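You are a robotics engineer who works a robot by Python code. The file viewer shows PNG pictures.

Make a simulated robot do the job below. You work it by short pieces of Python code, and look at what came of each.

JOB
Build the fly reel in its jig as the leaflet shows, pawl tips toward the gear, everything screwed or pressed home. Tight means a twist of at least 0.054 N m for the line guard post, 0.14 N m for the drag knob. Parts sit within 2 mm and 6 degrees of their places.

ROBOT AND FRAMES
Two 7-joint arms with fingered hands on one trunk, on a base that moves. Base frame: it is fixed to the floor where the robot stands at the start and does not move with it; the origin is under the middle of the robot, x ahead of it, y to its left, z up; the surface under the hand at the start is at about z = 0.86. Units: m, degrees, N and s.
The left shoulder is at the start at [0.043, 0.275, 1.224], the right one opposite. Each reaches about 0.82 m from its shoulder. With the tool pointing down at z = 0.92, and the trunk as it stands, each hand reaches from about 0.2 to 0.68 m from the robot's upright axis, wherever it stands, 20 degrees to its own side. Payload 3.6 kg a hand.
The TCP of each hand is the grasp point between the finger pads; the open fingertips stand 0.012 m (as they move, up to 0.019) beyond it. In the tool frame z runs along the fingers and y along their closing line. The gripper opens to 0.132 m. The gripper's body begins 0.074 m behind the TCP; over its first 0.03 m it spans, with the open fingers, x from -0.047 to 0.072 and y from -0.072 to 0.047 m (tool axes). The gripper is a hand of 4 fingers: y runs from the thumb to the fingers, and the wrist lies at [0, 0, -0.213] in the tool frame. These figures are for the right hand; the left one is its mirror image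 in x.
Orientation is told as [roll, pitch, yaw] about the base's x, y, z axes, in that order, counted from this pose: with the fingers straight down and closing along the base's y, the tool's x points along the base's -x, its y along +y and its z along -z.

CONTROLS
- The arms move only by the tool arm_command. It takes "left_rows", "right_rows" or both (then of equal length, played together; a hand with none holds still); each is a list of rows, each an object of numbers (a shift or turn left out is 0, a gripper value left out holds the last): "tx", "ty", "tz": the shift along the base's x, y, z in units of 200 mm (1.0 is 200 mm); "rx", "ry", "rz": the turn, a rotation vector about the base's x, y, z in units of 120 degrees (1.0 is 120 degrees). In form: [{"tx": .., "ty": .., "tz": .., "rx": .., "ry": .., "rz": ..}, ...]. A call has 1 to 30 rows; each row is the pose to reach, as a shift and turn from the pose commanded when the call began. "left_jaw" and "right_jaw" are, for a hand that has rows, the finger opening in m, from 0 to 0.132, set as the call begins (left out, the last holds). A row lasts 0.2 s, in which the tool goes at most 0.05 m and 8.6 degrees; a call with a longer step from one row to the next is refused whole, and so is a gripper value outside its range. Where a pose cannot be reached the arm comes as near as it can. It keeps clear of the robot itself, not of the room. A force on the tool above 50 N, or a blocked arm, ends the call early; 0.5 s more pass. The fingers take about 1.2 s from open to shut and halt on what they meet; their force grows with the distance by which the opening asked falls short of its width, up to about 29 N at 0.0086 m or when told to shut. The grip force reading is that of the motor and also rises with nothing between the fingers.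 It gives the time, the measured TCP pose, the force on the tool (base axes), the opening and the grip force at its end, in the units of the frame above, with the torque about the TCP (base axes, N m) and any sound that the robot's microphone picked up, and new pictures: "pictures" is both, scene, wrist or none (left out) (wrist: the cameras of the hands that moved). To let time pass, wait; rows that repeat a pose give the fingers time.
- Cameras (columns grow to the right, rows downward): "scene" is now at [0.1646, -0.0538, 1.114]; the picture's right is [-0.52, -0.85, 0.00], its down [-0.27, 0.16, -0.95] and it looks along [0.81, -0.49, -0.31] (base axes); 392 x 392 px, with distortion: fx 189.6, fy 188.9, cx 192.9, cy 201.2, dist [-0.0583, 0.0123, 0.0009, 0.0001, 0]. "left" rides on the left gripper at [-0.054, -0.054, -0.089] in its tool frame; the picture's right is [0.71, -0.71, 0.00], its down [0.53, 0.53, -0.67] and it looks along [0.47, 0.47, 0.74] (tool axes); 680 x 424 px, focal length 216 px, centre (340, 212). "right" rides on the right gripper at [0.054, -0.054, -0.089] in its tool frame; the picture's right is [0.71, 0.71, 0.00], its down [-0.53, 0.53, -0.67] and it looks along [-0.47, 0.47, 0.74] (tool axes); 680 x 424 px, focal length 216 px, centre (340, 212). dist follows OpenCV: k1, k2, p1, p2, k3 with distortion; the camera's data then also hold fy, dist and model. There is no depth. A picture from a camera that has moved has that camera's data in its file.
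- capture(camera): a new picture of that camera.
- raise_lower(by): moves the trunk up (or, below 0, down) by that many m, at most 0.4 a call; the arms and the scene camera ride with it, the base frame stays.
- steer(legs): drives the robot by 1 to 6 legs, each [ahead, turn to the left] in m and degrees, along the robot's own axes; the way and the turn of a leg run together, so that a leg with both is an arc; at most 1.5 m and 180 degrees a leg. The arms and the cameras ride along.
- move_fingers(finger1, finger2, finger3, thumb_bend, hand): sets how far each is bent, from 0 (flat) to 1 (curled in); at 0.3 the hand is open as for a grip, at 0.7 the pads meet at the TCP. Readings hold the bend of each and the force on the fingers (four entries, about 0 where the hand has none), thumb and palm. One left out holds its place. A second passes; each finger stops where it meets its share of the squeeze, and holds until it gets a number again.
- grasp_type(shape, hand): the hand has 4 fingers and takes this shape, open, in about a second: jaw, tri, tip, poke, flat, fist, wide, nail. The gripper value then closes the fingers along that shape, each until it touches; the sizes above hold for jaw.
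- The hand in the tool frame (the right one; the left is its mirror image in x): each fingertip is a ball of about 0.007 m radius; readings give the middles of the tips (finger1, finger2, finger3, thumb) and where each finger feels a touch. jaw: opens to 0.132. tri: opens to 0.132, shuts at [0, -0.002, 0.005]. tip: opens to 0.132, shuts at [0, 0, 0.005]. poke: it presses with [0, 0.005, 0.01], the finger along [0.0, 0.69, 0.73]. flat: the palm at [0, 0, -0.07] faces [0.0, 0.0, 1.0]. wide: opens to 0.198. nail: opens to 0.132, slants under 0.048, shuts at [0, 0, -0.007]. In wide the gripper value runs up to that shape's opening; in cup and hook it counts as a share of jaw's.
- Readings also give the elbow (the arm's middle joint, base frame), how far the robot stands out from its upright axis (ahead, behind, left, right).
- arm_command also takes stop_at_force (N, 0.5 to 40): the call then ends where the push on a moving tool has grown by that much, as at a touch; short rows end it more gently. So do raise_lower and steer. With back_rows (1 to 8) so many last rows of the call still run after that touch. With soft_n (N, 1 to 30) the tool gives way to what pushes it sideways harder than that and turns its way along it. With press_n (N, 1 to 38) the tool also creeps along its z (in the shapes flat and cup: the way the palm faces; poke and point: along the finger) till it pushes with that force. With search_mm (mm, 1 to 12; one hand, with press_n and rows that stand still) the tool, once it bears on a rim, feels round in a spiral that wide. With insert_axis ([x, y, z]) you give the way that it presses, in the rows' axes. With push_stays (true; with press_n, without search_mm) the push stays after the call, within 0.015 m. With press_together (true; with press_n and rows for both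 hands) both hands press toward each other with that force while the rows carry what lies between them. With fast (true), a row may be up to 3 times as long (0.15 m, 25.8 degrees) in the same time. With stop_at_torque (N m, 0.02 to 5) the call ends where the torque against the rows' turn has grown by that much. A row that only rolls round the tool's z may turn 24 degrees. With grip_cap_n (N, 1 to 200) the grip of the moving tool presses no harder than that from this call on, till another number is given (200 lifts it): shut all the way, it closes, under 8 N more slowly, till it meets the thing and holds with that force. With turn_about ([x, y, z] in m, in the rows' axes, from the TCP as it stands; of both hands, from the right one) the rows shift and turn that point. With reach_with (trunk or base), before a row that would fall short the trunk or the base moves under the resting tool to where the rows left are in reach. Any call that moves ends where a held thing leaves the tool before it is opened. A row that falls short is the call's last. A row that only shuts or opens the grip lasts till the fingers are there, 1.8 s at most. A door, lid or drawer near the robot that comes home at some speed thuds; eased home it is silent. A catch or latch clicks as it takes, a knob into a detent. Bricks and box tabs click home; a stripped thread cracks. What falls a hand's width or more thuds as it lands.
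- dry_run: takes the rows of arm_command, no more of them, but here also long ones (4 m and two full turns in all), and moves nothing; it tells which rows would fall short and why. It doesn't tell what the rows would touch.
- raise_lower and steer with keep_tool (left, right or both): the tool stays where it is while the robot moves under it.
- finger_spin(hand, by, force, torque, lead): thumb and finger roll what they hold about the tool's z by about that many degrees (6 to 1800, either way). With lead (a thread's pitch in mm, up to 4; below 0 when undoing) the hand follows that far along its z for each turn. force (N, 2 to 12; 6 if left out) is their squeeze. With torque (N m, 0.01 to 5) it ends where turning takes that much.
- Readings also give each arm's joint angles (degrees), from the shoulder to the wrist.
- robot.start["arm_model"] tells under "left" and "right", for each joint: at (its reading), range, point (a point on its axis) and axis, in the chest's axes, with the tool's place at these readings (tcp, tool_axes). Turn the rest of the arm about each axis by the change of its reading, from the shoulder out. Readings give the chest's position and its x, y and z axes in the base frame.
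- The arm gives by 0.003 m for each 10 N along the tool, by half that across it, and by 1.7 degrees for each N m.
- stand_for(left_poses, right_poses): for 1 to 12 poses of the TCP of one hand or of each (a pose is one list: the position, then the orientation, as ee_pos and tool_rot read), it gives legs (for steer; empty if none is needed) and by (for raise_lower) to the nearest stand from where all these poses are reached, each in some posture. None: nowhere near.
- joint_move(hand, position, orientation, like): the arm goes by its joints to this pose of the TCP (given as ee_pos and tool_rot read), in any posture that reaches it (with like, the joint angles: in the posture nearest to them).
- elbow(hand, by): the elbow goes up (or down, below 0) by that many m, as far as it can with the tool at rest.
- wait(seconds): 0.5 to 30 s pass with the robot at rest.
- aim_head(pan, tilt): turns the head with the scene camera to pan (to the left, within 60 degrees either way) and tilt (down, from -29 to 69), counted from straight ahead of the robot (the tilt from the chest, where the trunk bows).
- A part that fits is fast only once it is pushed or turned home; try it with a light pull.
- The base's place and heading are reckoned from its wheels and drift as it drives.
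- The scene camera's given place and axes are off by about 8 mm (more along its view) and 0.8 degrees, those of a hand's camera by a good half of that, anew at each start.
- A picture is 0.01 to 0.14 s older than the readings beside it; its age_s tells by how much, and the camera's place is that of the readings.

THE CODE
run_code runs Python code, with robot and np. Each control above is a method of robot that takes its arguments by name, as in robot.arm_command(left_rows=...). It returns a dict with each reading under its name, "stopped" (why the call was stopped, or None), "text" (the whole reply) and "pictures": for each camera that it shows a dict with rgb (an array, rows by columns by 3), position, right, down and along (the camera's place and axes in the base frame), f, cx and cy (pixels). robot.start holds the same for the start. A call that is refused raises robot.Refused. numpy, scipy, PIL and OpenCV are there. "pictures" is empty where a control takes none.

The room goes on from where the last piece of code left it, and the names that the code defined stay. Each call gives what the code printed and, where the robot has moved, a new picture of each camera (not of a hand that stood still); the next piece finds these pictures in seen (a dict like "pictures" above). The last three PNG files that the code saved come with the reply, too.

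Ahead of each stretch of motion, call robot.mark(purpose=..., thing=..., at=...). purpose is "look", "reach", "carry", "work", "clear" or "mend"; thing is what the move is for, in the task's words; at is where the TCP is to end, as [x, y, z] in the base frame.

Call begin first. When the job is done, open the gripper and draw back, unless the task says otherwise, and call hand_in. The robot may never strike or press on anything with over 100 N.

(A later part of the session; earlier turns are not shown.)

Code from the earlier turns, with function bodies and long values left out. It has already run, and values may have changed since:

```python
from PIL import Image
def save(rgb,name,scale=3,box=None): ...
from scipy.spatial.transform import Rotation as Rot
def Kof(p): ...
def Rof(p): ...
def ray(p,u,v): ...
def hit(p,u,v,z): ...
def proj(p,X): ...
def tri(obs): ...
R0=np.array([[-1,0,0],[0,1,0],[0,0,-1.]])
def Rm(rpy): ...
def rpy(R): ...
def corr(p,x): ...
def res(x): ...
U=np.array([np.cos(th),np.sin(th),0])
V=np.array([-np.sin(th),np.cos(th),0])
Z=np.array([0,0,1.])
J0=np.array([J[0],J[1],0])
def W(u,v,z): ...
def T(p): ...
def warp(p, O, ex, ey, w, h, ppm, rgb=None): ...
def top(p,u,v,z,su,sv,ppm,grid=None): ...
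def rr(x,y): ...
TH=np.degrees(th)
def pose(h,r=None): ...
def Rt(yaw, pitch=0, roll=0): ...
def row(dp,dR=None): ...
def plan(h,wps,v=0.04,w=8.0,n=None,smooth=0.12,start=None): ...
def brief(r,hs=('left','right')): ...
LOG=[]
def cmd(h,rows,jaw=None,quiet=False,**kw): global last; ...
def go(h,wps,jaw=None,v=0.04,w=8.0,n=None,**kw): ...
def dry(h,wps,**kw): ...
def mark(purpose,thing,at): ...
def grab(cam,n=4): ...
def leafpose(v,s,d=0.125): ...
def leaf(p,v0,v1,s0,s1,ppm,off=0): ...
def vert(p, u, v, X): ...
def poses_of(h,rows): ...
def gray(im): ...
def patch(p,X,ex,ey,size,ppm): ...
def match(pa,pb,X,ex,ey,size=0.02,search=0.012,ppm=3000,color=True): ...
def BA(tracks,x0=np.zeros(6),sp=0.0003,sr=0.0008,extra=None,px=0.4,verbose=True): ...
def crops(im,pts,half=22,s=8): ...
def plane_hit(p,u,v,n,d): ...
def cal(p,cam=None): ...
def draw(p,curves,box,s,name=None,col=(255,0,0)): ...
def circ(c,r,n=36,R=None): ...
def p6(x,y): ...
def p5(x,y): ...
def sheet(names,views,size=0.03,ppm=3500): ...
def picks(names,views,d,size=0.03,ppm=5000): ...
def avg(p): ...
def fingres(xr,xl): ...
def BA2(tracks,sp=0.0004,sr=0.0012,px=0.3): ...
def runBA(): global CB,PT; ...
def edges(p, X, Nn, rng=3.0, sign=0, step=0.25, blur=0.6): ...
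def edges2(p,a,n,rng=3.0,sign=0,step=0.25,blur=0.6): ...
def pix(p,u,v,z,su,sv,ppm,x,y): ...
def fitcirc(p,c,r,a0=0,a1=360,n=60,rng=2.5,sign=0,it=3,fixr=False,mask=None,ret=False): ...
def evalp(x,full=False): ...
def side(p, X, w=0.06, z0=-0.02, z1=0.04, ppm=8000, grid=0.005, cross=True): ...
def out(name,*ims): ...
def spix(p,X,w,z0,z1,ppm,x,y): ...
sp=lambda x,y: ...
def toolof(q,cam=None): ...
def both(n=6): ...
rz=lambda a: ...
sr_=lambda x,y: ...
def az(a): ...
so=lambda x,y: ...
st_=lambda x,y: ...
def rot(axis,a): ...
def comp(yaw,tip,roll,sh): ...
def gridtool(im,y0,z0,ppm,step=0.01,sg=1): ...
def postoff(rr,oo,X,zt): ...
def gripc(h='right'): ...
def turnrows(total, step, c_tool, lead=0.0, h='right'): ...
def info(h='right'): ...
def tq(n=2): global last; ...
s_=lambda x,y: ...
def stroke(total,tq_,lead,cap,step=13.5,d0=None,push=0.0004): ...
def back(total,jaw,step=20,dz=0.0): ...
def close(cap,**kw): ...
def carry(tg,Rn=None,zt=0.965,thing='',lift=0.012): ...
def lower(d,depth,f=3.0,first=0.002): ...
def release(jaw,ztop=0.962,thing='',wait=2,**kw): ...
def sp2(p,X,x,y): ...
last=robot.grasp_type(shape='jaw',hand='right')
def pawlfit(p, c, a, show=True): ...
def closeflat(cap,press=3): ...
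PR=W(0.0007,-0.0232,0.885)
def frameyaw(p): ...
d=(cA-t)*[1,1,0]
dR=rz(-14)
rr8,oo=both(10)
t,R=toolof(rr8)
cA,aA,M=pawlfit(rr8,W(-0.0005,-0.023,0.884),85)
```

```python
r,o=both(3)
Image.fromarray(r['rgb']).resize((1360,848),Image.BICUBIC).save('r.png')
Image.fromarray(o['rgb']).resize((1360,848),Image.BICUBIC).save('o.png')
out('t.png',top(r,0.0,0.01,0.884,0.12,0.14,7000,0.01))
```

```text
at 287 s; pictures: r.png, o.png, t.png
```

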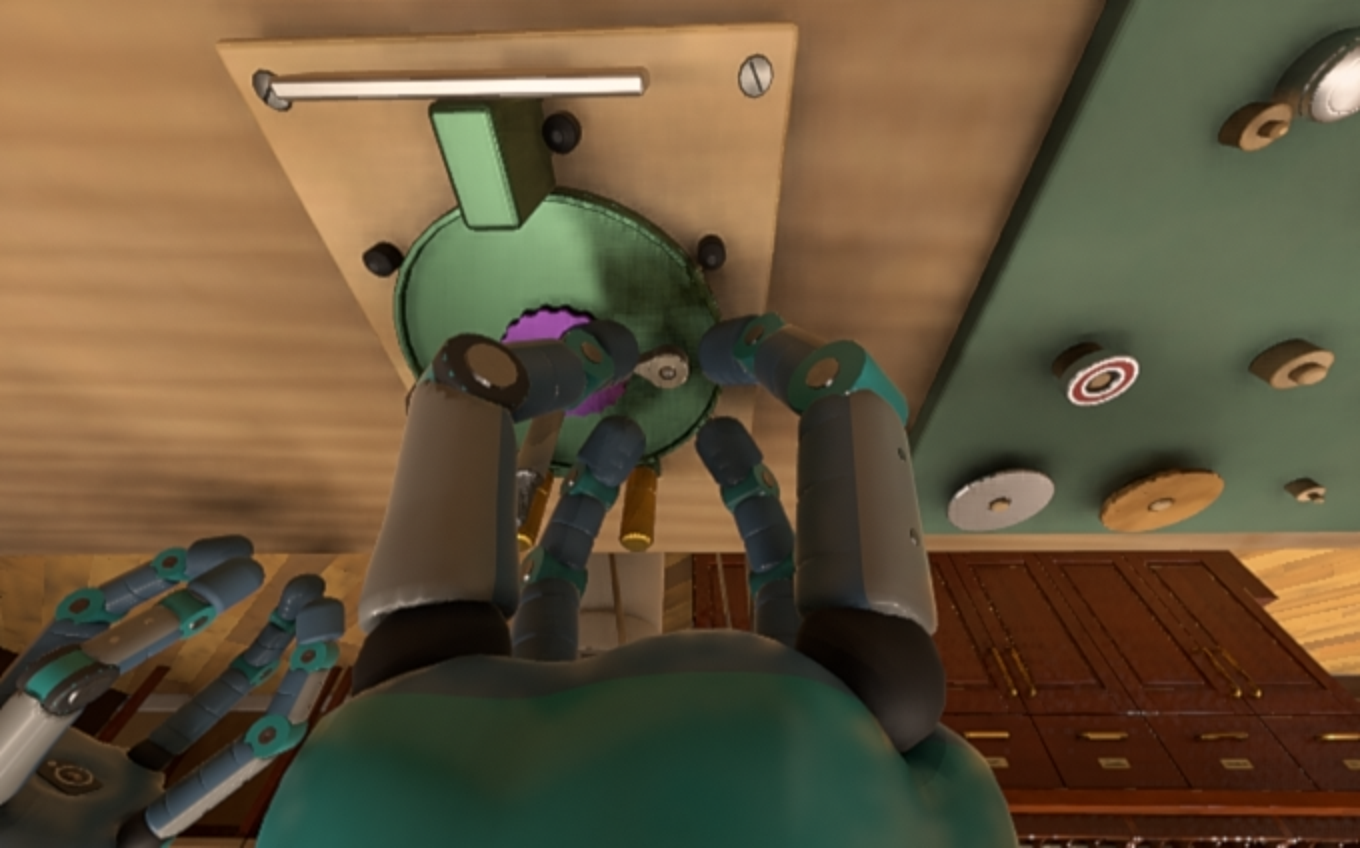

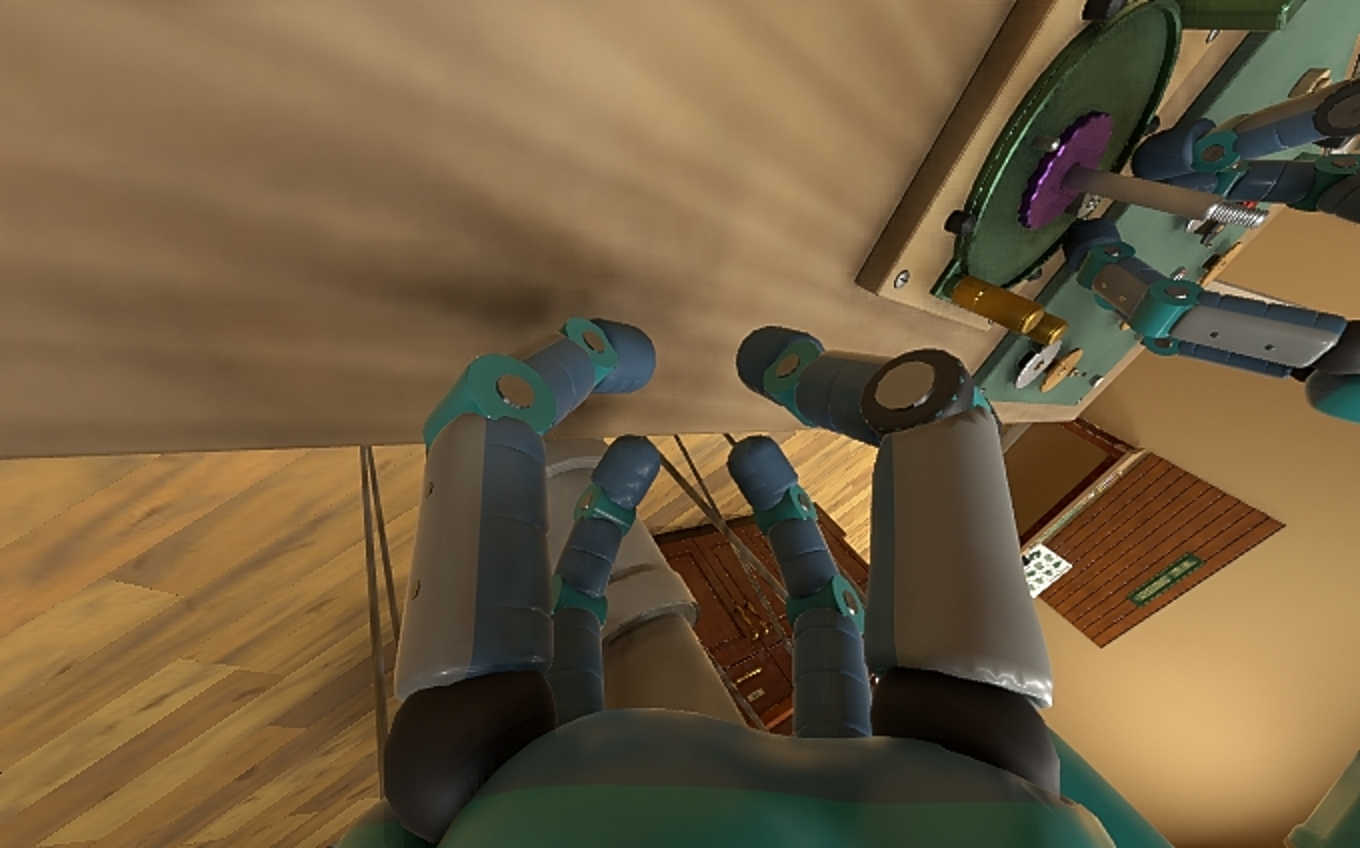

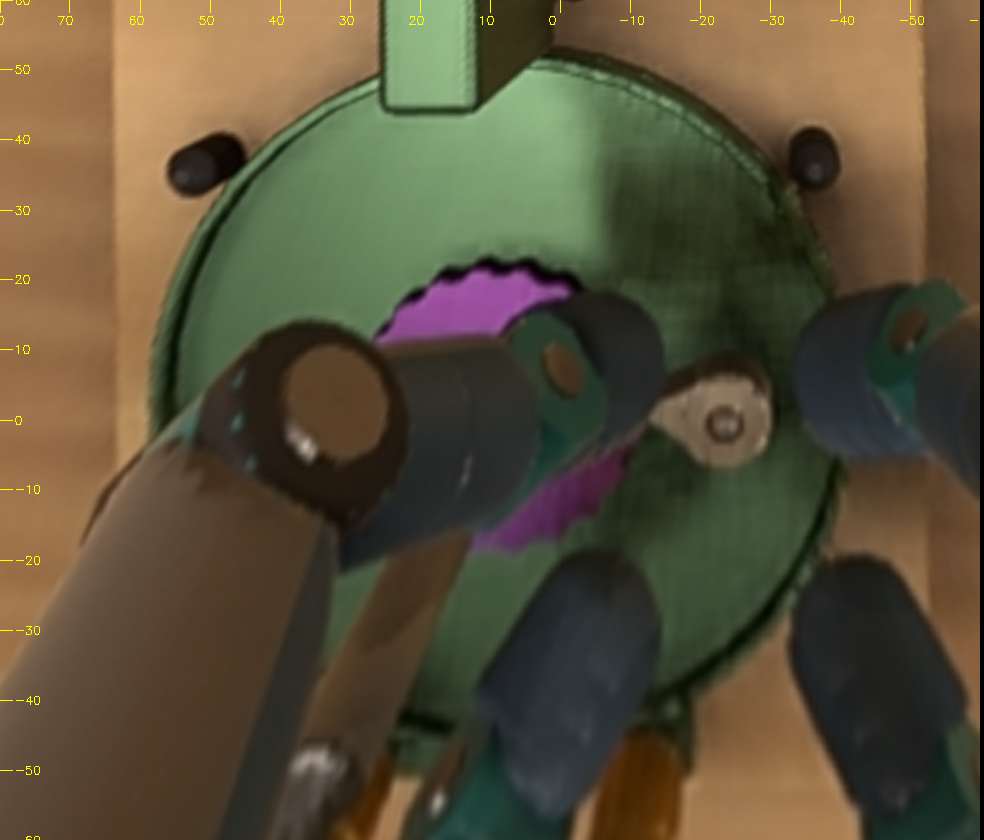

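```python
cc,a_,ol=pawlfit(r,W(-0.0005,-0.0235,0.884),84)
t_,R_=toolof(r); print('tool',T(t_)*1000, 'pose',T(pose('right')[0])*1000)
c2,r2,e2=fitcirc(r,cc+0.001*Z,0.002,rng=1.2,sign=0); print('pin',T(c2)*1000,r2,e2)
uv=proj(r,cc)[0].astype(int); box=np.array([uv[0]-30,uv[1]-25,uv[0]+30,uv[1]+25])
out('t.png',draw(r,[ol],box,14),top(r,0.0,-0.0235,0.884,0.035,0.04,20000,0.005))
for L in LOG[-9:]:
    brief(L,('right',)); print('   ',L['right_fingertips'],L['right_finger forces'])
```

```text
pawl [ -0.18   -23.6949 884.    ] az 84.1 scale 1.007 n 44 res 0.13
tool [ -0.2782 -24.0406 905.088 ] pose [ -0.4385 -23.3804 905.8   ]
pin [ -0.216  -23.8836 885.    ] 0.0012072830401559332 0.16126705091775903
t 277.4 stopped: None
right uvz [  1.2 -22.8 895.4] rpy [  0.   -0.1 125.9] F [0.2, -1.9, 2.9] M [-0.04, -0.01, -0.02] gap 0.0099 grip 5.2 q [68.3, 32.9, -75.6, 105.3, -107.5, 85.6, 49.1]
  >> right joints allow a turn about the tool's z of: [140.0, -220.0]
    [[0.0059, 0.0, 0.003], [0.0001, 0.008, 0.0026], [-0.0062, 0.0007, 0.0028], [-0.0008, -0.0092, 0.0026]] [0.1, 0.1, 0.0, 0.0, 0.0, 0.0]
t 278.7 stopped: None
right uvz [  1.  -22.6 895.4] rpy [  0.1  -0.2 139.1] F [0.4, 0.2, 2.7] M [-0.02, 0.02, -0.01] gap 0.009 grip 5.5 q [69.4, 33.1, -76.8, 105.2, -106.6, 84.5, 36.2]
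  >> right joints allow a turn about the tool's z of: [150.0, -210.0]
    [[0.0059, 0.0, 0.003], [0.0001, 0.008, 0.0026], [-0.0062, 0.0007, 0.0028], [0.0, -0.0092, 0.0034]] [0.0, 0.0, 0.1, 0.0, 0.0, 0.0]
t 279.9 stopped: stopped in row 3 (right hand): the held thing left the tool; the commanded pose is now the measured one
right uvz [ -0.3 -23.9 897.1] rpy [  0.3  -0.1 139.1] F [0.3, 0.2, 0.2] M [0.02, -0.01, 0.0] gap 0.0083 grip 0.0 q [69.6, 33.2, -76.6, 105.6, -106.3, 84.9, 36.6]
  >> right joints allow a turn about the tool's z of: [150.0, -210.0]
  >> stopped in row 3 (right hand): the held thing left the tool; the commanded pose is now the measured one
    [[0.011, -0.0003, 0.0052], [-0.0006, 0.0098, 0.005], [-0.0099, 0.0001, 0.0054], [0.0001, -0.0108, 0.0053]] [0.0, 0.0, 0.0, 0.1, 0.0, 0.0]
t 280.6 stopped: None
right uvz [  0.3 -23.3 905.2] rpy [  0.2  -0.1 139. ] F [-0.1, 0.1, -0.7] M [0.0, -0.02, 0.03] gap 0.0297 grip 0.0 q [70.1, 33.5, -76.1, 105.9, -105.7, 85.3, 36.6]
  >> right joints allow a turn about the tool's z of: [150.0, -210.0]
    [[0.0218, -0.0004, 0.0052], [-0.0011, 0.0206, 0.005], [-0.0207, 0.0005, 0.0051], [-0.0005, -0.0221, 0.005]] [0.1, 0.0, 0.0, 0.0, 0.1, 0.0]
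t 282.6 stopped: stopped in row 7 (right hand): the force on the tool changed by as much as was asked; the commanded pose now lies on the row's line, as far along as the tool got
right uvz [ -0.6 -25.9 894.9] rpy [  0.2  -0.3 125. ] F [-0.3, -0.6, 1.3] M [0.02, 0.04, -0.01] gap 0.0183 grip 0.1 q [68.2, 33.0, -75.6, 105.3, -107.3, 85.6, 49.8]
  >> right joints allow a turn about the tool's z of: [140.0, -220.0]
  >> stopped in row 7 (right hand): the force on the tool changed by as much as was asked; the commanded pose now lies on the row's line, as far along as the tool got
    [[0.0172, 0.0006, 0.0052], [0.0001, 0.0158, 0.0054], [-0.0152, 0.0008, 0.0051], [0.0003, -0.0158, 0.0053]] [0.0, 0.1, 0.9, 0.0, 0.1, 0.0]
t 284.1 stopped: None
right uvz [ -0.5 -23.1 895.9] rpy [  0.1  -0.3 125. ] F [0.1, -0.7, 2.5] M [-0.04, 0.0, 0.03] gap 0.0041 grip 3.6 q [68.3, 32.9, -75.5, 105.3, -107.3, 85.7, 49.9]
  >> right joints allow a turn about the tool's z of: [140.0, -220.0]
    [[0.0077, -0.0002, 0.0053], [0.0003, 0.0082, 0.0037], [-0.0094, -0.0004, 0.0048], [-0.0007, -0.0069, 0.0049]] [0.0, 0.0, 3.5, 0.0, 0.0, 0.1]
t 285.5 stopped: None
right uvz [ -0.7 -23.1 895.9] rpy [ -0.1  -0.3 133.8] F [-0.1, -0.4, 4.1] M [-0.02, -0.04, -0.03] gap 0.0041 grip 4.1 q [68.9, 33.2, -76.4, 105.6, -107.1, 84.9, 41.6]
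  >> right joints allow a turn about the tool's z of: [140.0, -210.0]
    [[0.007, 0.001, 0.0047], [0.0003, 0.0082, 0.0037], [-0.0094, -0.0004, 0.0048], [-0.0007, -0.0069, 0.0049]] [0.0, 0.1, 3.8, 0.0, 0.0, 0.0]
t 286.6 stopped: None
right uvz [  0.3 -23.9 902.6] rpy [  0.   -0.3 133.9] F [0.2, -0.1, 0.8] M [0.02, 0.01, -0.02] gap 0.0033 grip 0.0 q [69.4, 33.5, -75.9, 106.0, -106.3, 85.4, 41.5]
  >> right joints allow a turn about the tool's z of: [140.0, -210.0]
    [[0.007, 0.001, 0.0047], [0.0002, 0.0078, 0.005], [-0.0074, -0.0002, 0.0046], [-0.0007, -0.0069, 0.0049]] [0.1, 0.1, 0.1, 0.0, 0.0, 0.0]
t 287.3 stopped: None
right uvz [ -0.4 -23.4 905.8] rpy [  0.   -0.3 133.9] F [-0.2, 0.5, 0.6] M [0.0, -0.01, 0.04] gap 0.0294 grip 0.0 q [69.7, 33.6, -75.7, 106.2, -106.0, 85.6, 41.7]
  >> right joints allow a turn about the tool's z of: [140.0, -210.0]
    [[0.0213, -0.0011, 0.0045], [0.0003, 0.0207, 0.0044], [-0.0217, 0.0009, 0.0043], [0.0006, -0.0205, 0.0055]] [0.0, 0.0, 0.0, 0.0, 0.0, 0.0]
at 287 s; pictures: t.png
```

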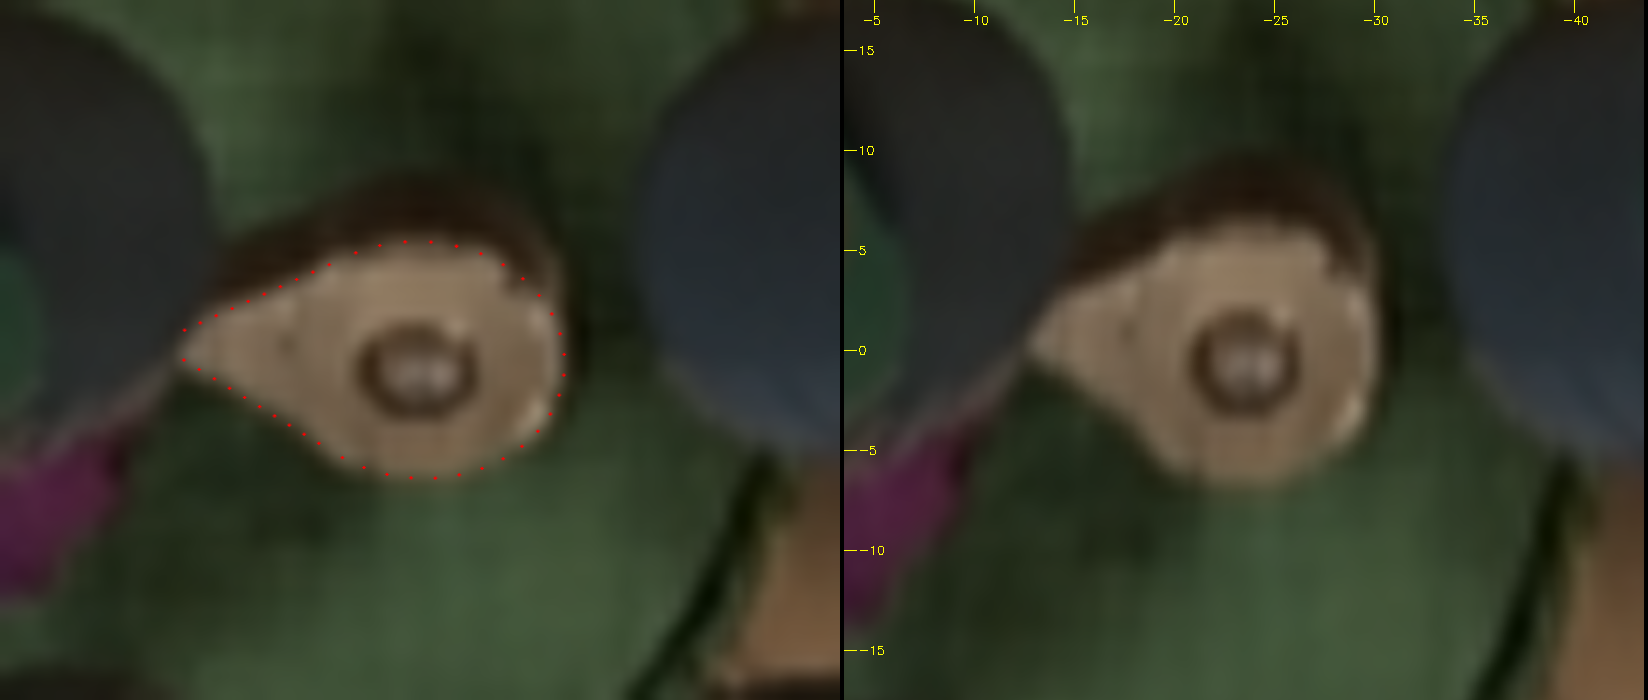

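```python
p0,Ra=pose('right')
tg=W(-0.0004,-0.0233,0.8975)
mark('work','right pawl: turn its tip toward the gear',tg)
go('right',[(tg+0.003*Z,Rt(126),0.003),(tg,Rt(126),0.003)],jaw=0.012,w=5); info()
cmd('right',[row(0*Z)]*4,jaw=0.0,grip_cap_n=4,press_n=4); info(); print(last['text'])
```

```text
t 288.4 stopped: None
right uvz [  0.4 -24.1 896.8] rpy [  0.2   0.1 126.1] F [0.3, -0.5, -0.6] M [0.04, -0.01, 0.02] gap 0.0153 grip 0.0 q [68.6, 32.9, -75.7, 105.4, -107.2, 85.9, 49.1]
  >> right joints allow a turn about the tool's z of: [140.0, -220.0]
tips [[0.01, 0.0004, 0.0027], [0.0, 0.0101, 0.0038], [-0.0103, -0.0001, 0.0032], [-0.0002, -0.011, 0.0046]] ff [0.0, 0.0, 0.0, 0.0, 0.1, 0.0] touch None
t 290.4 stopped: None
right uvz [ -0.8 -23.4 896.5] rpy [  0.1   0.  126.2] F [-0.1, 0.2, 3.8] M [0.03, -0.01, 0.03] gap 0.0001 grip 4.4 q [68.5, 32.9, -75.7, 105.6, -107.3, 85.8, 49.1]
  >> right joints allow a turn about the tool's z of: [140.0, -220.0]
tips [[0.007, 0.0003, 0.0059], [0.0002, 0.0066, 0.0062], [-0.0074, 0.0006, 0.007], [0.0006, -0.0079, 0.0061]] ff [0.0, 0.0, 6.6, 0.0, 8.7, 0.0] touch [None, None, [-0.0059, -0.002, 0.0101], [-0.0008, -0.0066, 0.009]]
time: 290.4
left_ee_pos: [0.4302, -0.1807, 0.9034]
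left_tool_rot: [-21.1, 22.2, 48.9]
left_contact_force: [0.7, 0.4, 0.5]
left_mean force: [0.36, -0.01, -0.11]
left_ft_torque: [0.01, -0.01, -0.02]
left_finger_gap: 0.036
left_finger_force: 0.1
left_shape: jaw
left_bend: [0.59, 0.59, 0.59, 0.59]
left_finger forces: [0.1, 0.1, 0.0, 0.0, 0.0, 0.1]
left_fingertips: [[-0.0237, 0.0001, 0.0052], [0.0001, 0.0243, 0.0049], [0.024, 0.0011, 0.0048], [-0.0001, -0.0242, 0.0051]]
left_joint angles: [93.8, 48.1, -125.5, 142.5, -164.5, 39.9, 128.2]
left_elbow: [0.5703, 0.0898, 1.2769]
right_ee_pos: [0.4789, -0.3966, 0.8965]
right_tool_rot: [0.1, 0.0, 109.3]
right_contact_force: [-0.1, 0.2, 3.8]
right_mean force: [-0.39, 0.36, 3.74]
right_ft_torque: [0.03, -0.01, 0.03]
right_finger_gap: 0.0001
right_finger_force: 4.4
right_shape: jaw
right_bend: [0.69, 0.7, 0.69, 0.7]
right_finger forces: [0.0, 0.0, 6.6, 0.0, 8.7, 0.0]
right_fingertips: [[0.007, 0.0003, 0.0059], [0.0002, 0.0066, 0.0062], [-0.0074, 0.0006, 0.007], [0.0006, -0.0079, 0.0061]]
right_touch: [-, -, [-0.0059, -0.002, 0.0101], [-0.0008, -0.0066, 0.009]]
right_joint angles: [68.5, 32.9, -75.7, 105.6, -107.3, 85.8, 49.1]
right_elbow: [0.348, -0.6527, 1.1431]
right joints allow a turn about the tool's z of: [140.0, -220.0]
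trunk travel left (down, up): [-0.493, 0.182]
robot x, y, heading: [0.1388, -0.2057, -16.9]
stands out: [0.487, 0.251, 0.483, 0.42]
chest position: [0.1416, -0.2086, 1.2145]
chest axes: [[0.9567, -0.2907, -0.0121], [0.2908, 0.9568, -0.0001], [0.0116, -0.0035, 0.9999]]
head pan, tilt: [-21.9, 42.0]
at 290 s; pictures: scene, right
```

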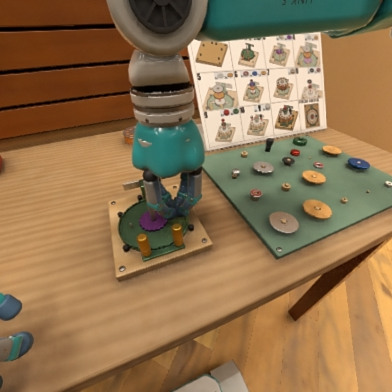

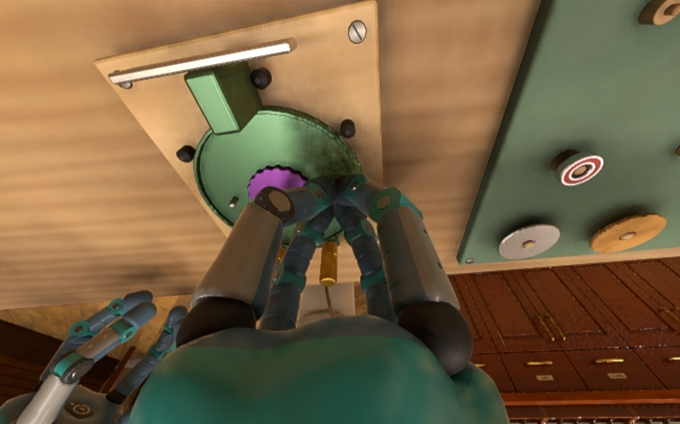

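```python
cmd('right',[row(0*Z,rz(a)) for a in (2.2,4.5,6.8,9,9)],press_n=4); info()
p0,Ra=pose('right')
mark('clear','right pawl',p0+0.012*Z)
cmd('right',[row(z*Z) for z in (0.002,0.005,0.008)]); 
cmd('right',[row(z*Z) for z in (0.002,0.004)],jaw=0.03); info()
r,o=both(4)
cc,a_,ol=pawlfit(r,W(-0.0002,-0.0237,0.884),89)
uv=proj(r,cc)[0].astype(int); box=np.array([uv[0]-30,uv[1]-25,uv[0]+30,uv[1]+25])
out('t.png',draw(r,[ol],box,14),top(r,0.0,-0.0235,0.884,0.035,0.04,20000,0.005)); print(frameyaw(r))
```

```text
t 291.7 stopped: None
right uvz [ -0.5 -23.5 896.5] rpy [  0.4   0.3 134.9] F [1.7, -0.5, 4.0] M [0.03, -0.09, 0.01] gap 0.0001 grip 3.9 q [69.4, 32.9, -76.6, 105.4, -106.8, 85.3, 40.7]
  >> right joints allow a turn about the tool's z of: [150.0, -210.0]
tips [[0.007, 0.0003, 0.0059], [0.0002, 0.0066, 0.0062], [-0.0074, 0.0006, 0.007], [0.0006, -0.0079, 0.0061]] ff [0.1, 0.0, 6.3, 0.0, 9.5, 0.1] touch [None, None, [-0.0054, -0.0014, 0.0098], [-0.0006, -0.0055, 0.0103]]
t 292.8 stopped: None
right uvz [ -0.1 -24.3 902.7] rpy [  0.4   0.2 134.9] F [-0.3, -1.6, 0.1] M [0.01, -0.02, 0.02] gap 0.0001 grip 3.0 q [69.9, 33.1, -76.1, 105.7, -106.1, 85.9, 40.8]
  >> right joints allow a turn about the tool's z of: [140.0, -210.0]
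t 293.7 stopped: None
right uvz [ -1.8 -23.5 906.3] rpy [  0.4   0.2 134.8] F [-0.1, -0.1, 0.3] M [-0.01, 0.01, 0.01] gap 0.0288 grip 0.2 q [70.2, 33.2, -75.8, 106.1, -105.7, 86.2, 41.1]
  >> right joints allow a turn about the tool's z of: [140.0, -210.0]
tips [[0.0211, 0.0007, 0.0055], [0.0005, 0.0217, 0.0052], [-0.0212, 0.0001, 0.0048], [0.0006, -0.0223, 0.0047]] ff [0.1, 0.0, 0.0, 0.1, 0.0, 0.1] touch None
pawl [  0.5785 -23.3587 884.    ] az 91.4 scale 0.999 n 39 res 0.13
(np.float64(-0.14943116263872727), np.float64(0.017590029760432453))
at 294 s; pictures: scene, right, t.png
```

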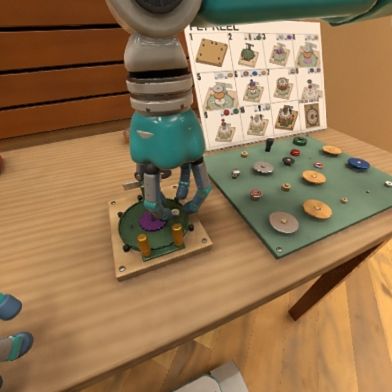

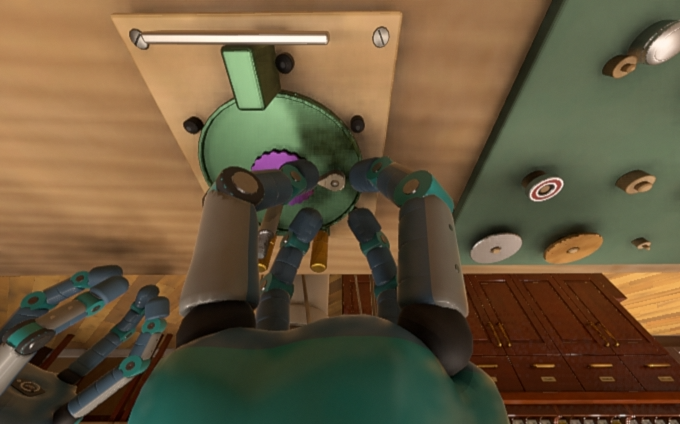

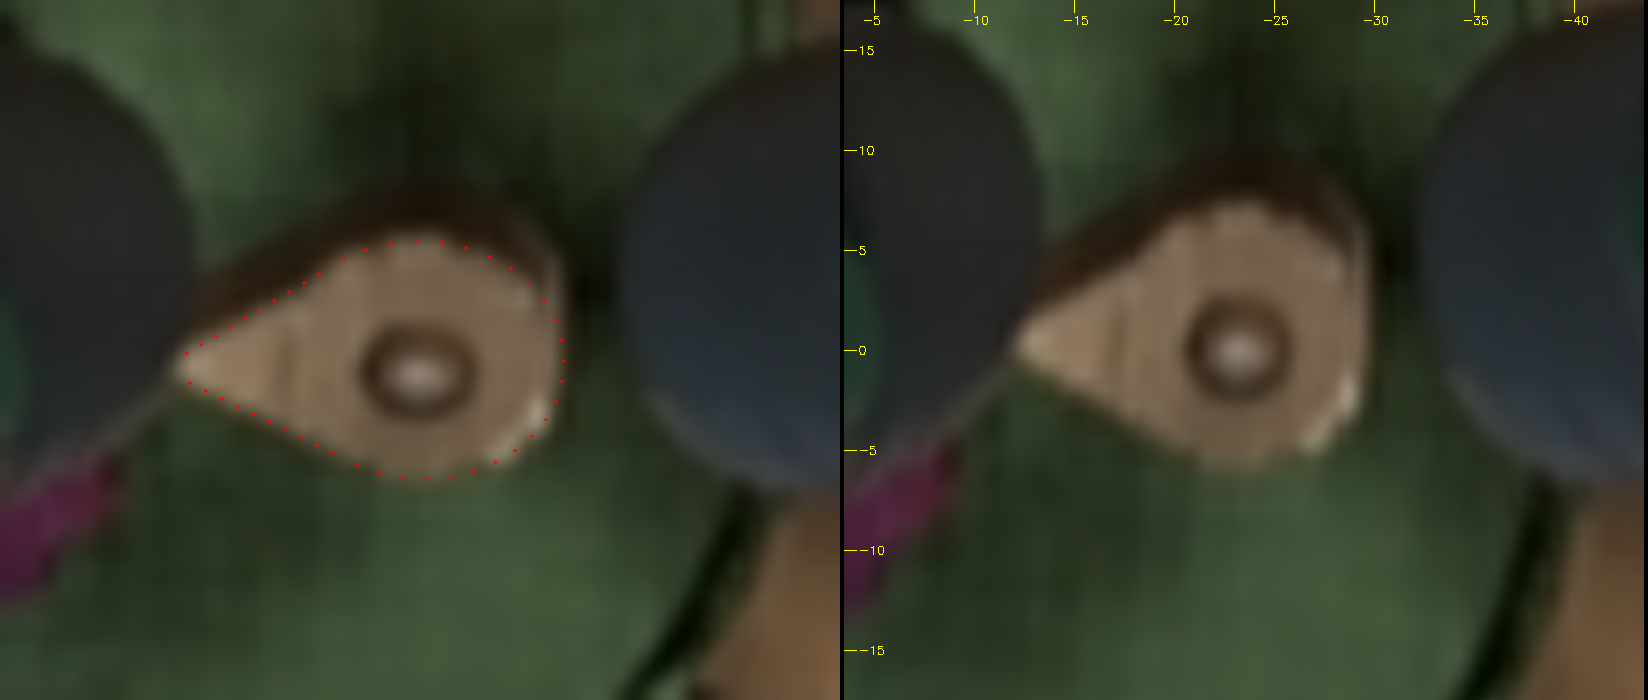

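```python
for L in LOG[-34:-13]:
    p,R=pose('right',L); e=Rot.from_matrix(Rot.from_euler('z',-TH,degrees=True).as_matrix()@R@R0.T).as_euler('xyz',degrees=True)
    print(L['time'],np.round(T(p)*1000,1),round(e[2]),'F',L['right_contact_force'],'gap',L['right_finger_gap'],'g',L['right_finger_force'],(np.array(L['right_fingertips'])*1000).round(1).tolist(),L['right_finger forces'],L.get('right_touch'))
out('o.png',side(o,W(0.0,-0.0235,0.88),w=0.06,z0=-0.01,z1=0.02,ppm=14000,grid=0.002,cross=False))
```

```text
236.7 [  -4.9 -233.1  885.6] 135 F [0.3, 1.4, 0.1] gap 0.0338 g 7.9 [[24.7, -0.4, 4.1], [0.7, 27.5, 6.6], [-25.9, 0.5, 5.2], [-0.1, -24.5, 6.4]] [3.6, 4.6, 4.1, 0.0, 5.6, 0.0] [[0.0196, 0.0015, 0.005], [0.001, 0.0225, 0.0065], [-0.0219, -0.0014, 0.0058], [-0.0013, -0.0186, 0.0056]]
239.7 [  0.   11.2 951.2] 135 F [1.4, -0.5, 0.5] gap 0.0342 g 7.5 [[24.0, 0.1, 4.5], [0.0, 25.6, 6.4], [-25.4, -0.7, 5.2], [-0.1, -23.6, 6.0]] [7.0, 8.2, 7.6, 0.1, 9.0, 0.1] [[0.0205, 0.0017, 0.005], [0.0005, 0.0216, 0.0049], [-0.0224, -0.0006, 0.0044], [-0.0007, -0.0187, 0.0059]]
241.5 [  2.1  12.4 934.7] 135 F [-0.7, 0.4, -0.1] gap 0.034 g 7.6 [[24.0, 0.1, 4.5], [-0.1, 26.4, 5.4], [-25.4, -0.7, 5.2], [-0.1, -23.6, 6.0]] [7.4, 8.0, 7.8, 0.0, 8.7, 0.0] [[0.0204, 0.0012, 0.005], [0.0012, 0.0218, 0.0049], [-0.0215, -0.0012, 0.0049], [-0.0015, -0.0194, 0.0061]]
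244.5 [  2.5  11.  890.8] 135 F [-0.2, 0.3, 1.5] gap 0.034 g 8.3 [[24.0, 0.1, 4.5], [-0.1, 26.4, 5.4], [-25.4, -0.7, 5.2], [-0.1, -23.6, 6.0]] [7.2, 8.5, 7.7, 0.1, 11.0, 0.0] [[0.0192, 0.0009, 0.0053], [0.0022, 0.0218, 0.0049], [-0.0215, -0.0013, 0.0057], [-0.0005, -0.0192, 0.0078]]
247.0 [  3.1  12.4 961.9] 135 F [-0.2, 0.2, -0.7] gap 0.0498 g 0.0 [[31.2, 0.0, 4.8], [-0.1, 31.5, 5.9], [-32.1, 0.1, 6.6], [0.1, -32.9, 5.3]] [0.1, 0.0, 0.0, 0.0, 0.0, 0.0] None
250.6 [ -18.2 -355.7  918.3] 150 F [0.2, -0.2, 0.0] gap 0.0238 g 0.1 [[93.6, 0.9, -7.8], [0.2, 15.3, -8.0], [-94.4, 0.3, -7.3], [0.5, -18.7, -8.0]] [0.0, 0.1, 0.0, 0.0, 0.0, 0.0] None
255.2 [ -16.8 -353.4  886.7] 36 F [0.7, 0.4, 0.1] gap 0.0265 g 0.0 [[19.9, 0.5, 5.6], [0.2, 19.0, 5.2], [-18.8, -0.5, 4.9], [-0.4, -19.5, 5.3]] [0.1, 0.1, 0.1, 0.1, 0.0, 0.1] None
256.7 [ -20.9 -355.1  882.8] 36 F [0.2, 0.3, 2.4] gap 0.027 g 0.0 [[19.9, 0.5, 5.6], [0.2, 19.0, 5.2], [-20.2, -0.2, 5.6], [-0.4, -19.5, 5.3]] [0.5, 0.0, 1.0, 0.0, 0.3, 0.1] [[0.0191, -0.002, 0.0126], None, [-0.0185, -0.0006, 0.013], None]
257.4 [ -20.7 -354.9  883. ] 36 F [-0.1, 1.2, 2.5] gap 0.0143 g 0.0 [[13.1, -0.2, 4.5], [-0.6, 13.2, 4.1], [-14.4, -0.2, 5.5], [0.3, -13.7, 4.7]] [1.0, 1.0, 0.6, 0.0, 0.1, 0.0] [[0.0118, -0.0021, 0.0132], [-0.0008, 0.0116, 0.0127], [-0.0119, -0.0016, 0.0131], None]
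258.7 [ -21.  -355.5  904.1] 36 F [0.0, 0.6, -0.2] gap 0.0098 g 4.6 [[7.8, 0.7, 3.6], [0.2, 8.5, 3.6], [-7.6, 0.9, 3.5], [-0.2, -9.2, 2.8]] [0.0, 0.1, 3.2, 0.1, 1.8, 0.0] [None, None, [-0.0058, -0.0016, 0.0087], [-0.0017, -0.0078, 0.0082]]
259.7 [ -19.8 -354.9  888.6] 36 F [0.1, 0.1, -0.3] gap 0.0098 g 4.6 [[7.8, 0.7, 3.6], [0.2, 8.5, 3.6], [-7.6, 0.9, 3.5], [-0.2, -9.2, 2.8]] [0.0, 0.1, 3.1, 0.0, 1.8, 0.1] [None, None, [-0.006, -0.0009, 0.0091], [-0.0012, -0.0074, 0.0076]]
260.6 [ -19.8 -354.9  888.6] 36 F [0.7, 0.3, -0.1] gap 0.0238 g 0.0 [[19.4, 0.0, 5.3], [0.4, 18.6, 4.9], [-18.9, -0.5, 5.2], [0.5, -18.7, 4.2]] [0.0, 0.1, 0.1, 0.0, 0.0, 0.0] None
262.3 [ -19.9 -355.4  883.3] 21 F [0.3, -0.5, 1.9] gap 0.0244 g 0.0 [[19.4, 0.0, 5.3], [0.4, 18.6, 4.9], [-18.9, -0.5, 5.2], [0.5, -18.7, 4.2]] [0.1, 0.0, 0.1, 0.1, 2.3, 0.0] [None, None, None, [-0.0014, -0.0202, 0.0132]]
263.6 [ -19.5 -355.2  883.2] 21 F [-0.1, 0.1, 2.0] gap 0.0108 g 6.0 [[9.0, -0.6, 4.4], [1.4, 11.1, 4.4], [-10.9, -0.6, 3.8], [-0.1, -10.4, 4.7]] [4.5, 5.0, 5.3, 0.0, 5.8, 0.1] [[0.0058, 0.0006, 0.0056], [-0.0009, 0.0073, 0.0063], [-0.0071, -0.0006, 0.0055], [0.0001, -0.0074, 0.006]]
264.8 [ -19.5 -353.9  909.3] 21 F [-0.4, 0.8, 0.1] gap 0.0099 g 5.9 [[7.6, -0.6, 2.9], [0.7, 8.4, 3.8], [-8.5, -0.4, 3.5], [0.1, -8.7, 3.1]] [4.1, 0.1, 4.4, 0.0, 3.9, 0.0] [[0.005, 0.0011, 0.0071], None, [-0.0075, -0.0014, 0.0091], [-0.0017, -0.0069, 0.0076]]
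269.4 [  3.  -25.1 907.6] 135 F [-0.3, -0.2, 0.7] gap 0.0099 g 5.9 [[7.6, -0.6, 2.9], [0.7, 8.4, 3.8], [-8.5, -0.4, 3.5], [-0.3, -9.0, 4.3]] [4.2, 3.9, 4.2, 0.0, 3.7, 0.0] [[0.0048, 0.001, 0.007], [-0.0019, 0.0065, 0.0075], [-0.0069, -0.0013, 0.0096], [-0.0019, -0.0069, 0.0074]]
270.4 [ -1.2 -21.2 903.1] 135 F [0.2, 0.5, 0.0] gap 0.0099 g 6.6 [[7.6, -0.6, 2.9], [0.7, 8.4, 3.8], [-8.5, -0.4, 3.5], [-0.3, -9.0, 4.3]] [4.2, 3.8, 4.3, 0.0, 3.7, 0.1] [[0.0052, 0.0016, 0.0069], [-0.0012, 0.0047, 0.0081], [-0.0071, -0.0016, 0.0079], [-0.0018, -0.0075, 0.008]]
272.4 [ -0.  -22.9 895.9] 135 F [0.0, 0.7, -0.5] gap 0.0101 g 6.3 [[7.6, -0.6, 2.9], [0.7, 8.4, 3.8], [-8.5, -0.4, 3.5], [0.4, -8.4, 3.4]] [4.3, 4.0, 4.3, 0.0, 4.0, 0.1] [[0.0053, 0.0011, 0.0071], [-0.001, 0.0049, 0.0073], [-0.0059, -0.001, 0.0095], [-0.0022, -0.0073, 0.0078]]
274.4 [ -0.8 -23.2 910.4] 135 F [-0.1, 0.5, 1.0] gap 0.0262 g 0.1 [[20.2, 0.1, 5.1], [0.1, 20.4, 4.9], [-18.9, 0.7, 5.6], [-0.4, -20.1, 4.6]] [0.0, 0.0, 0.0, 0.0, 0.1, 0.1] None
276.4 [  1.  -23.  895.5] 126 F [-0.8, 0.2, 1.4] gap 0.01 g 5.6 [[5.9, 0.0, 3.0], [0.1, 8.0, 2.6], [-6.2, 0.7, 2.8], [-0.8, -9.2, 2.6]] [0.1, 0.0, 0.0, 0.0, 0.0, 0.0] None
277.4 [  1.2 -22.8 895.4] 126 F [0.2, -1.9, 2.9] gap 0.0099 g 5.2 [[5.9, 0.0, 3.0], [0.1, 8.0, 2.6], [-6.2, 0.7, 2.8], [-0.8, -9.2, 2.6]] [0.1, 0.1, 0.0, 0.0, 0.0, 0.0] None
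at 294 s; pictures: o.png
```

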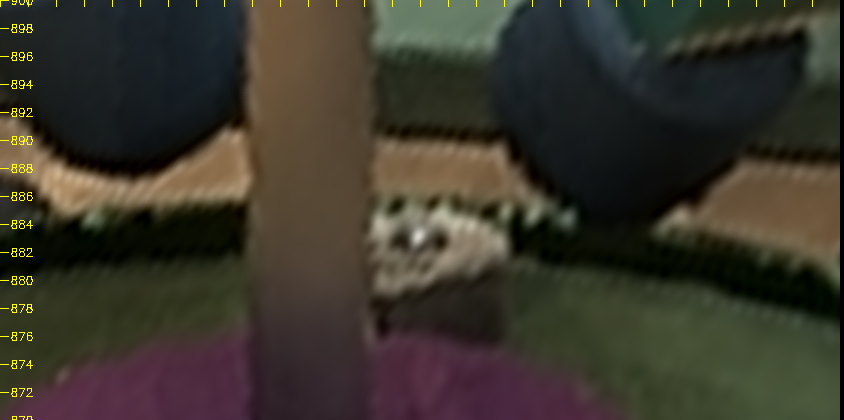

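```python
PB=W(-0.0749,-0.4269,0.8762)
p0,Ra=pose('right')
tg=PB.copy(); tg[2]=0.899
mark('reach','left pawl',[tg[0],tg[1],0.883])
wps=[(p0+0.012*Z-0.003*V,None,0.012),(W(-0.003,-0.06,0.935),None,0.03),(W(-0.065,-0.39,0.93),Rt(105)),(tg+0.008*Z,None,0.02),(tg,None,0.006),(tg,None)]
rows=plan('right',wps,v=0.045); rows.append(rows[-1])
cmd('right',rows,jaw=0.026)
r=cal(grab('right',4))
cc,a_,ol=pawlfit(r,PB,240)
t_,R_=toolof(r); print('tool',T(t_)*1000)
uv=proj(r,cc)[0].astype(int); box=np.array([uv[0]-30,uv[1]-25,uv[0]+30,uv[1]+25])
out('t.png',draw(r,[ol],box,14),top(r,-0.0749,-0.4269,0.8762,0.035,0.04,20000,0.005))
```

```text
t 296.7 stopped: None
right uvz [ -71.8 -428.6  900. ] rpy [ -0.1   0.  105.5] F [0.4, 0.1, -0.3] M [0.0, -0.02, -0.02] gap 0.0256 grip 0.0 q [40.0, 100.2, -68.8, 118.6, -94.1, 57.5, 15.8]
  >> right joints allow a turn about the tool's z of: [150.0, -180.0]
pawl [ -74.7902 -428.1042  876.2   ] az 238.4 scale 0.99 n 38 res 0.12
tool [ -71.9728 -427.9216  900.2713]
at 297 s; pictures: scene, right, t.png
```

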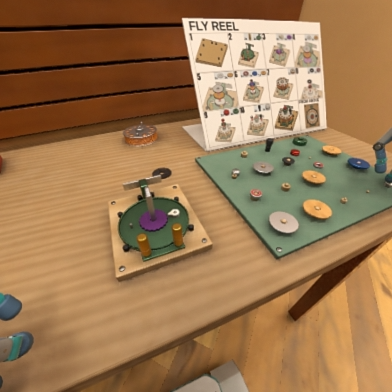

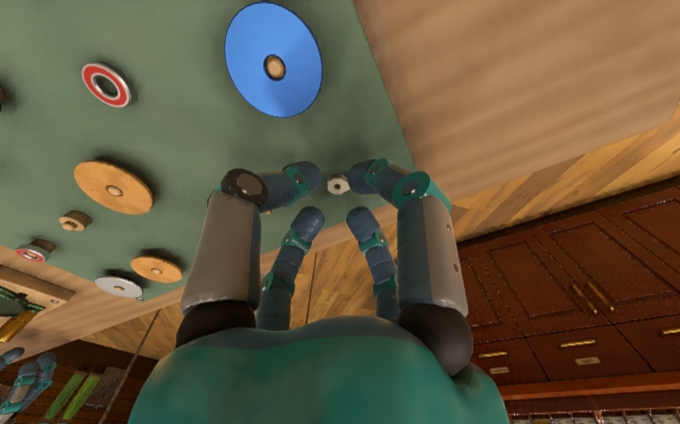

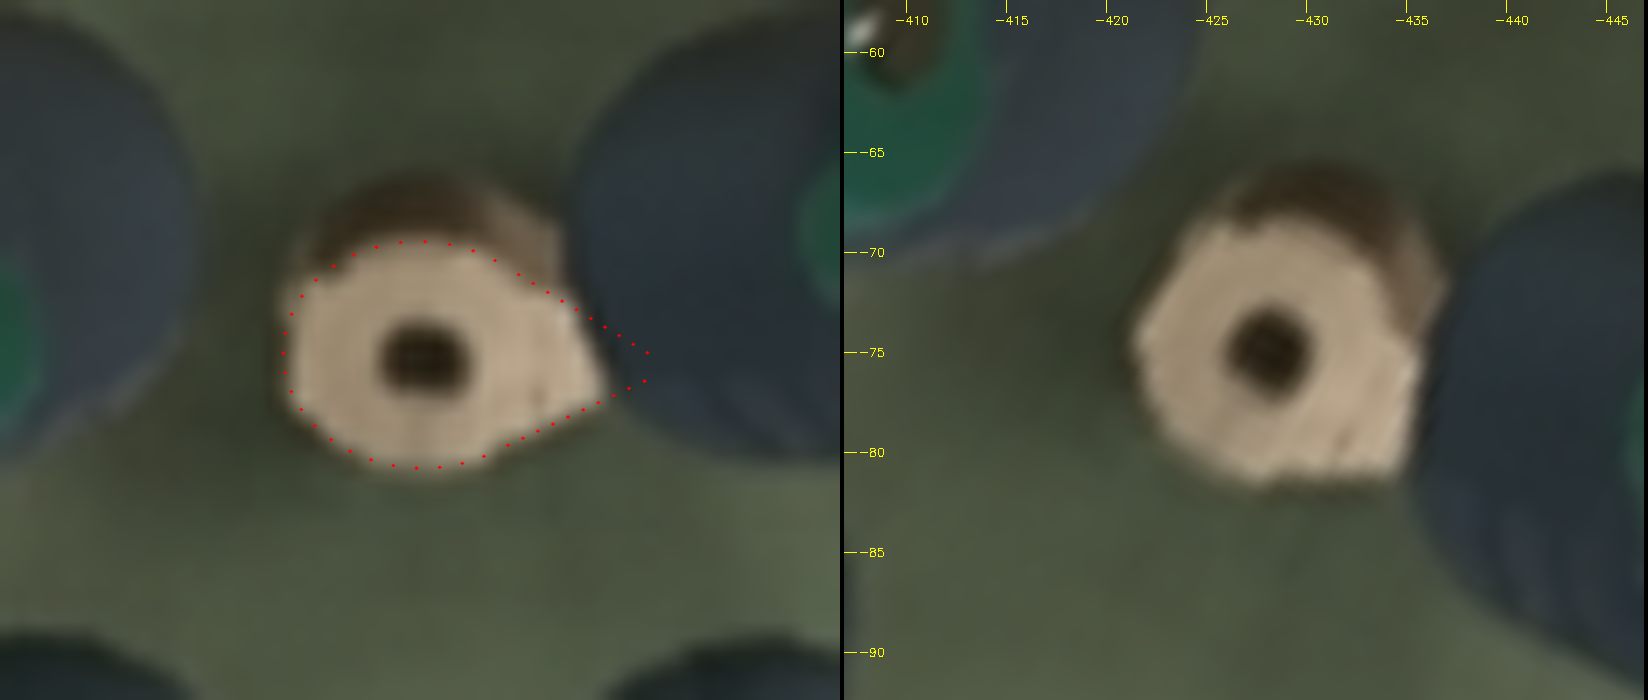

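```python
d=(W(-0.0748,-0.4277,0)-(t_+pose('right')[0])/2)*[1,1,0]; print(T(J0+d)*1000)
cmd('right',[row(d*0.7-0.003*Z,rz(-1)),row(d-0.008*Z,rz(-2)),row(d-0.012*Z,rz(-2)),row(d-0.015*Z,rz(-2)),row(d-0.017*Z,rz(-2)),row(d-0.019*Z,rz(-2))],stop_at_force=2.0); info()
r=cal(grab('right',4)); t_,R_=toolof(r); print('tool',T(t_)*1000)
out('t.png',top(r,-0.0749,-0.4269,0.8762,0.045,0.05,16000,0.005))
```

```text
[-2.9067  0.5762  0.    ]
t 298.6 stopped: stopped in row 6 (right hand): the force on the tool changed by as much as was asked; the commanded pose now lies on the row's line, as far along as the tool got
right uvz [ -77.7 -425.4  882.1] rpy [ -0.3   0.  103.7] F [-0.4, -0.1, 2.3] M [0.01, -0.01, 0.0] gap 0.0256 grip 0.1 q [38.3, 98.8, -69.7, 118.1, -96.7, 55.6, 18.9]
  >> right joints allow a turn about the tool's z of: [150.0, -190.0]
  >> stopped in row 6 (right hand): the force on the tool changed by as much as was asked; the commanded pose now lies on the row's line, as far along as the tool got
tips [[0.0188, 0.0011, 0.0052], [0.0002, 0.0189, 0.0054], [-0.0195, -0.0001, 0.0056], [0.0, -0.0207, 0.0058]] ff [0.1, 0.5, 0.0, 0.1, 1.5, 0.1] touch [None, [0.0001, 0.0184, 0.0132], None, [-0.0007, -0.0213, 0.0129]]
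tool [ -77.4922 -425.7306  883.1544]
at 299 s; pictures: scene, right, t.png
```

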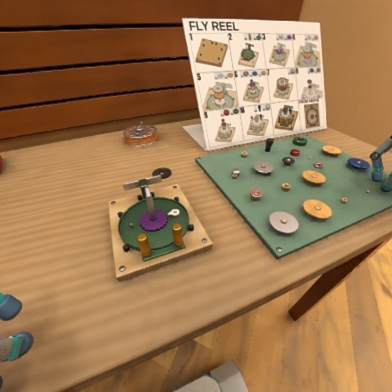

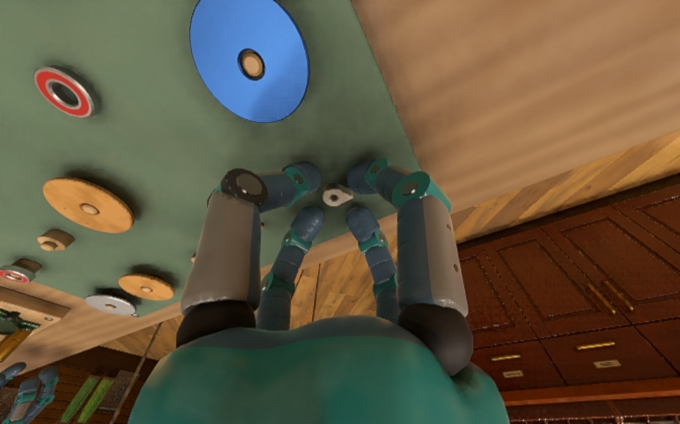

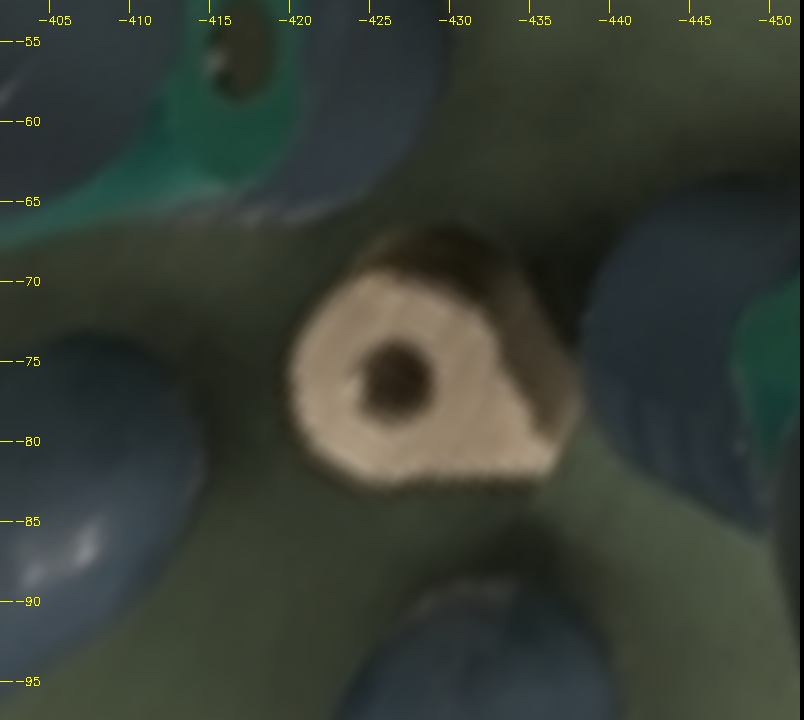

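```python
d=0.0008*U-0.0005*V
cmd('right',[row(d)]*4,jaw=0.0,grip_cap_n=6,press_n=3); info()
if max(last['right_finger forces'])<3: 
    cmd('right',[row(0*Z)]*2,jaw=0.0,grip_cap_n=6,press_n=3); info()
r=cal(grab('right',4)); out('t.png',top(r,-0.0749,-0.4269,0.8762,0.045,0.05,16000,0.005))
```

```text
t 299.9 stopped: None
right uvz [ -76.6 -427.9  883.4] rpy [ -0.    0.1 103.5] F [-0.7, -1.2, 4.0] M [0.0, 0.03, 0.03] gap 0.0058 grip 5.6 q [38.4, 98.7, -69.6, 117.9, -96.6, 55.9, 18.8]
  >> right joints allow a turn about the tool's z of: [150.0, -190.0]
tips [[0.0092, -0.0003, 0.0044], [0.0009, 0.0118, 0.0066], [-0.0109, 0.0, 0.0058], [-0.0001, -0.0093, 0.0055]] ff [5.1, 7.4, 4.8, 0.1, 6.3, 0.0] touch [[0.0057, 0.0001, 0.0069], [0.0014, 0.0096, 0.0077], [-0.007, 0.0014, 0.0079], [-0.0005, -0.0051, 0.0076]]
at 300 s; pictures: scene, right, t.png
```

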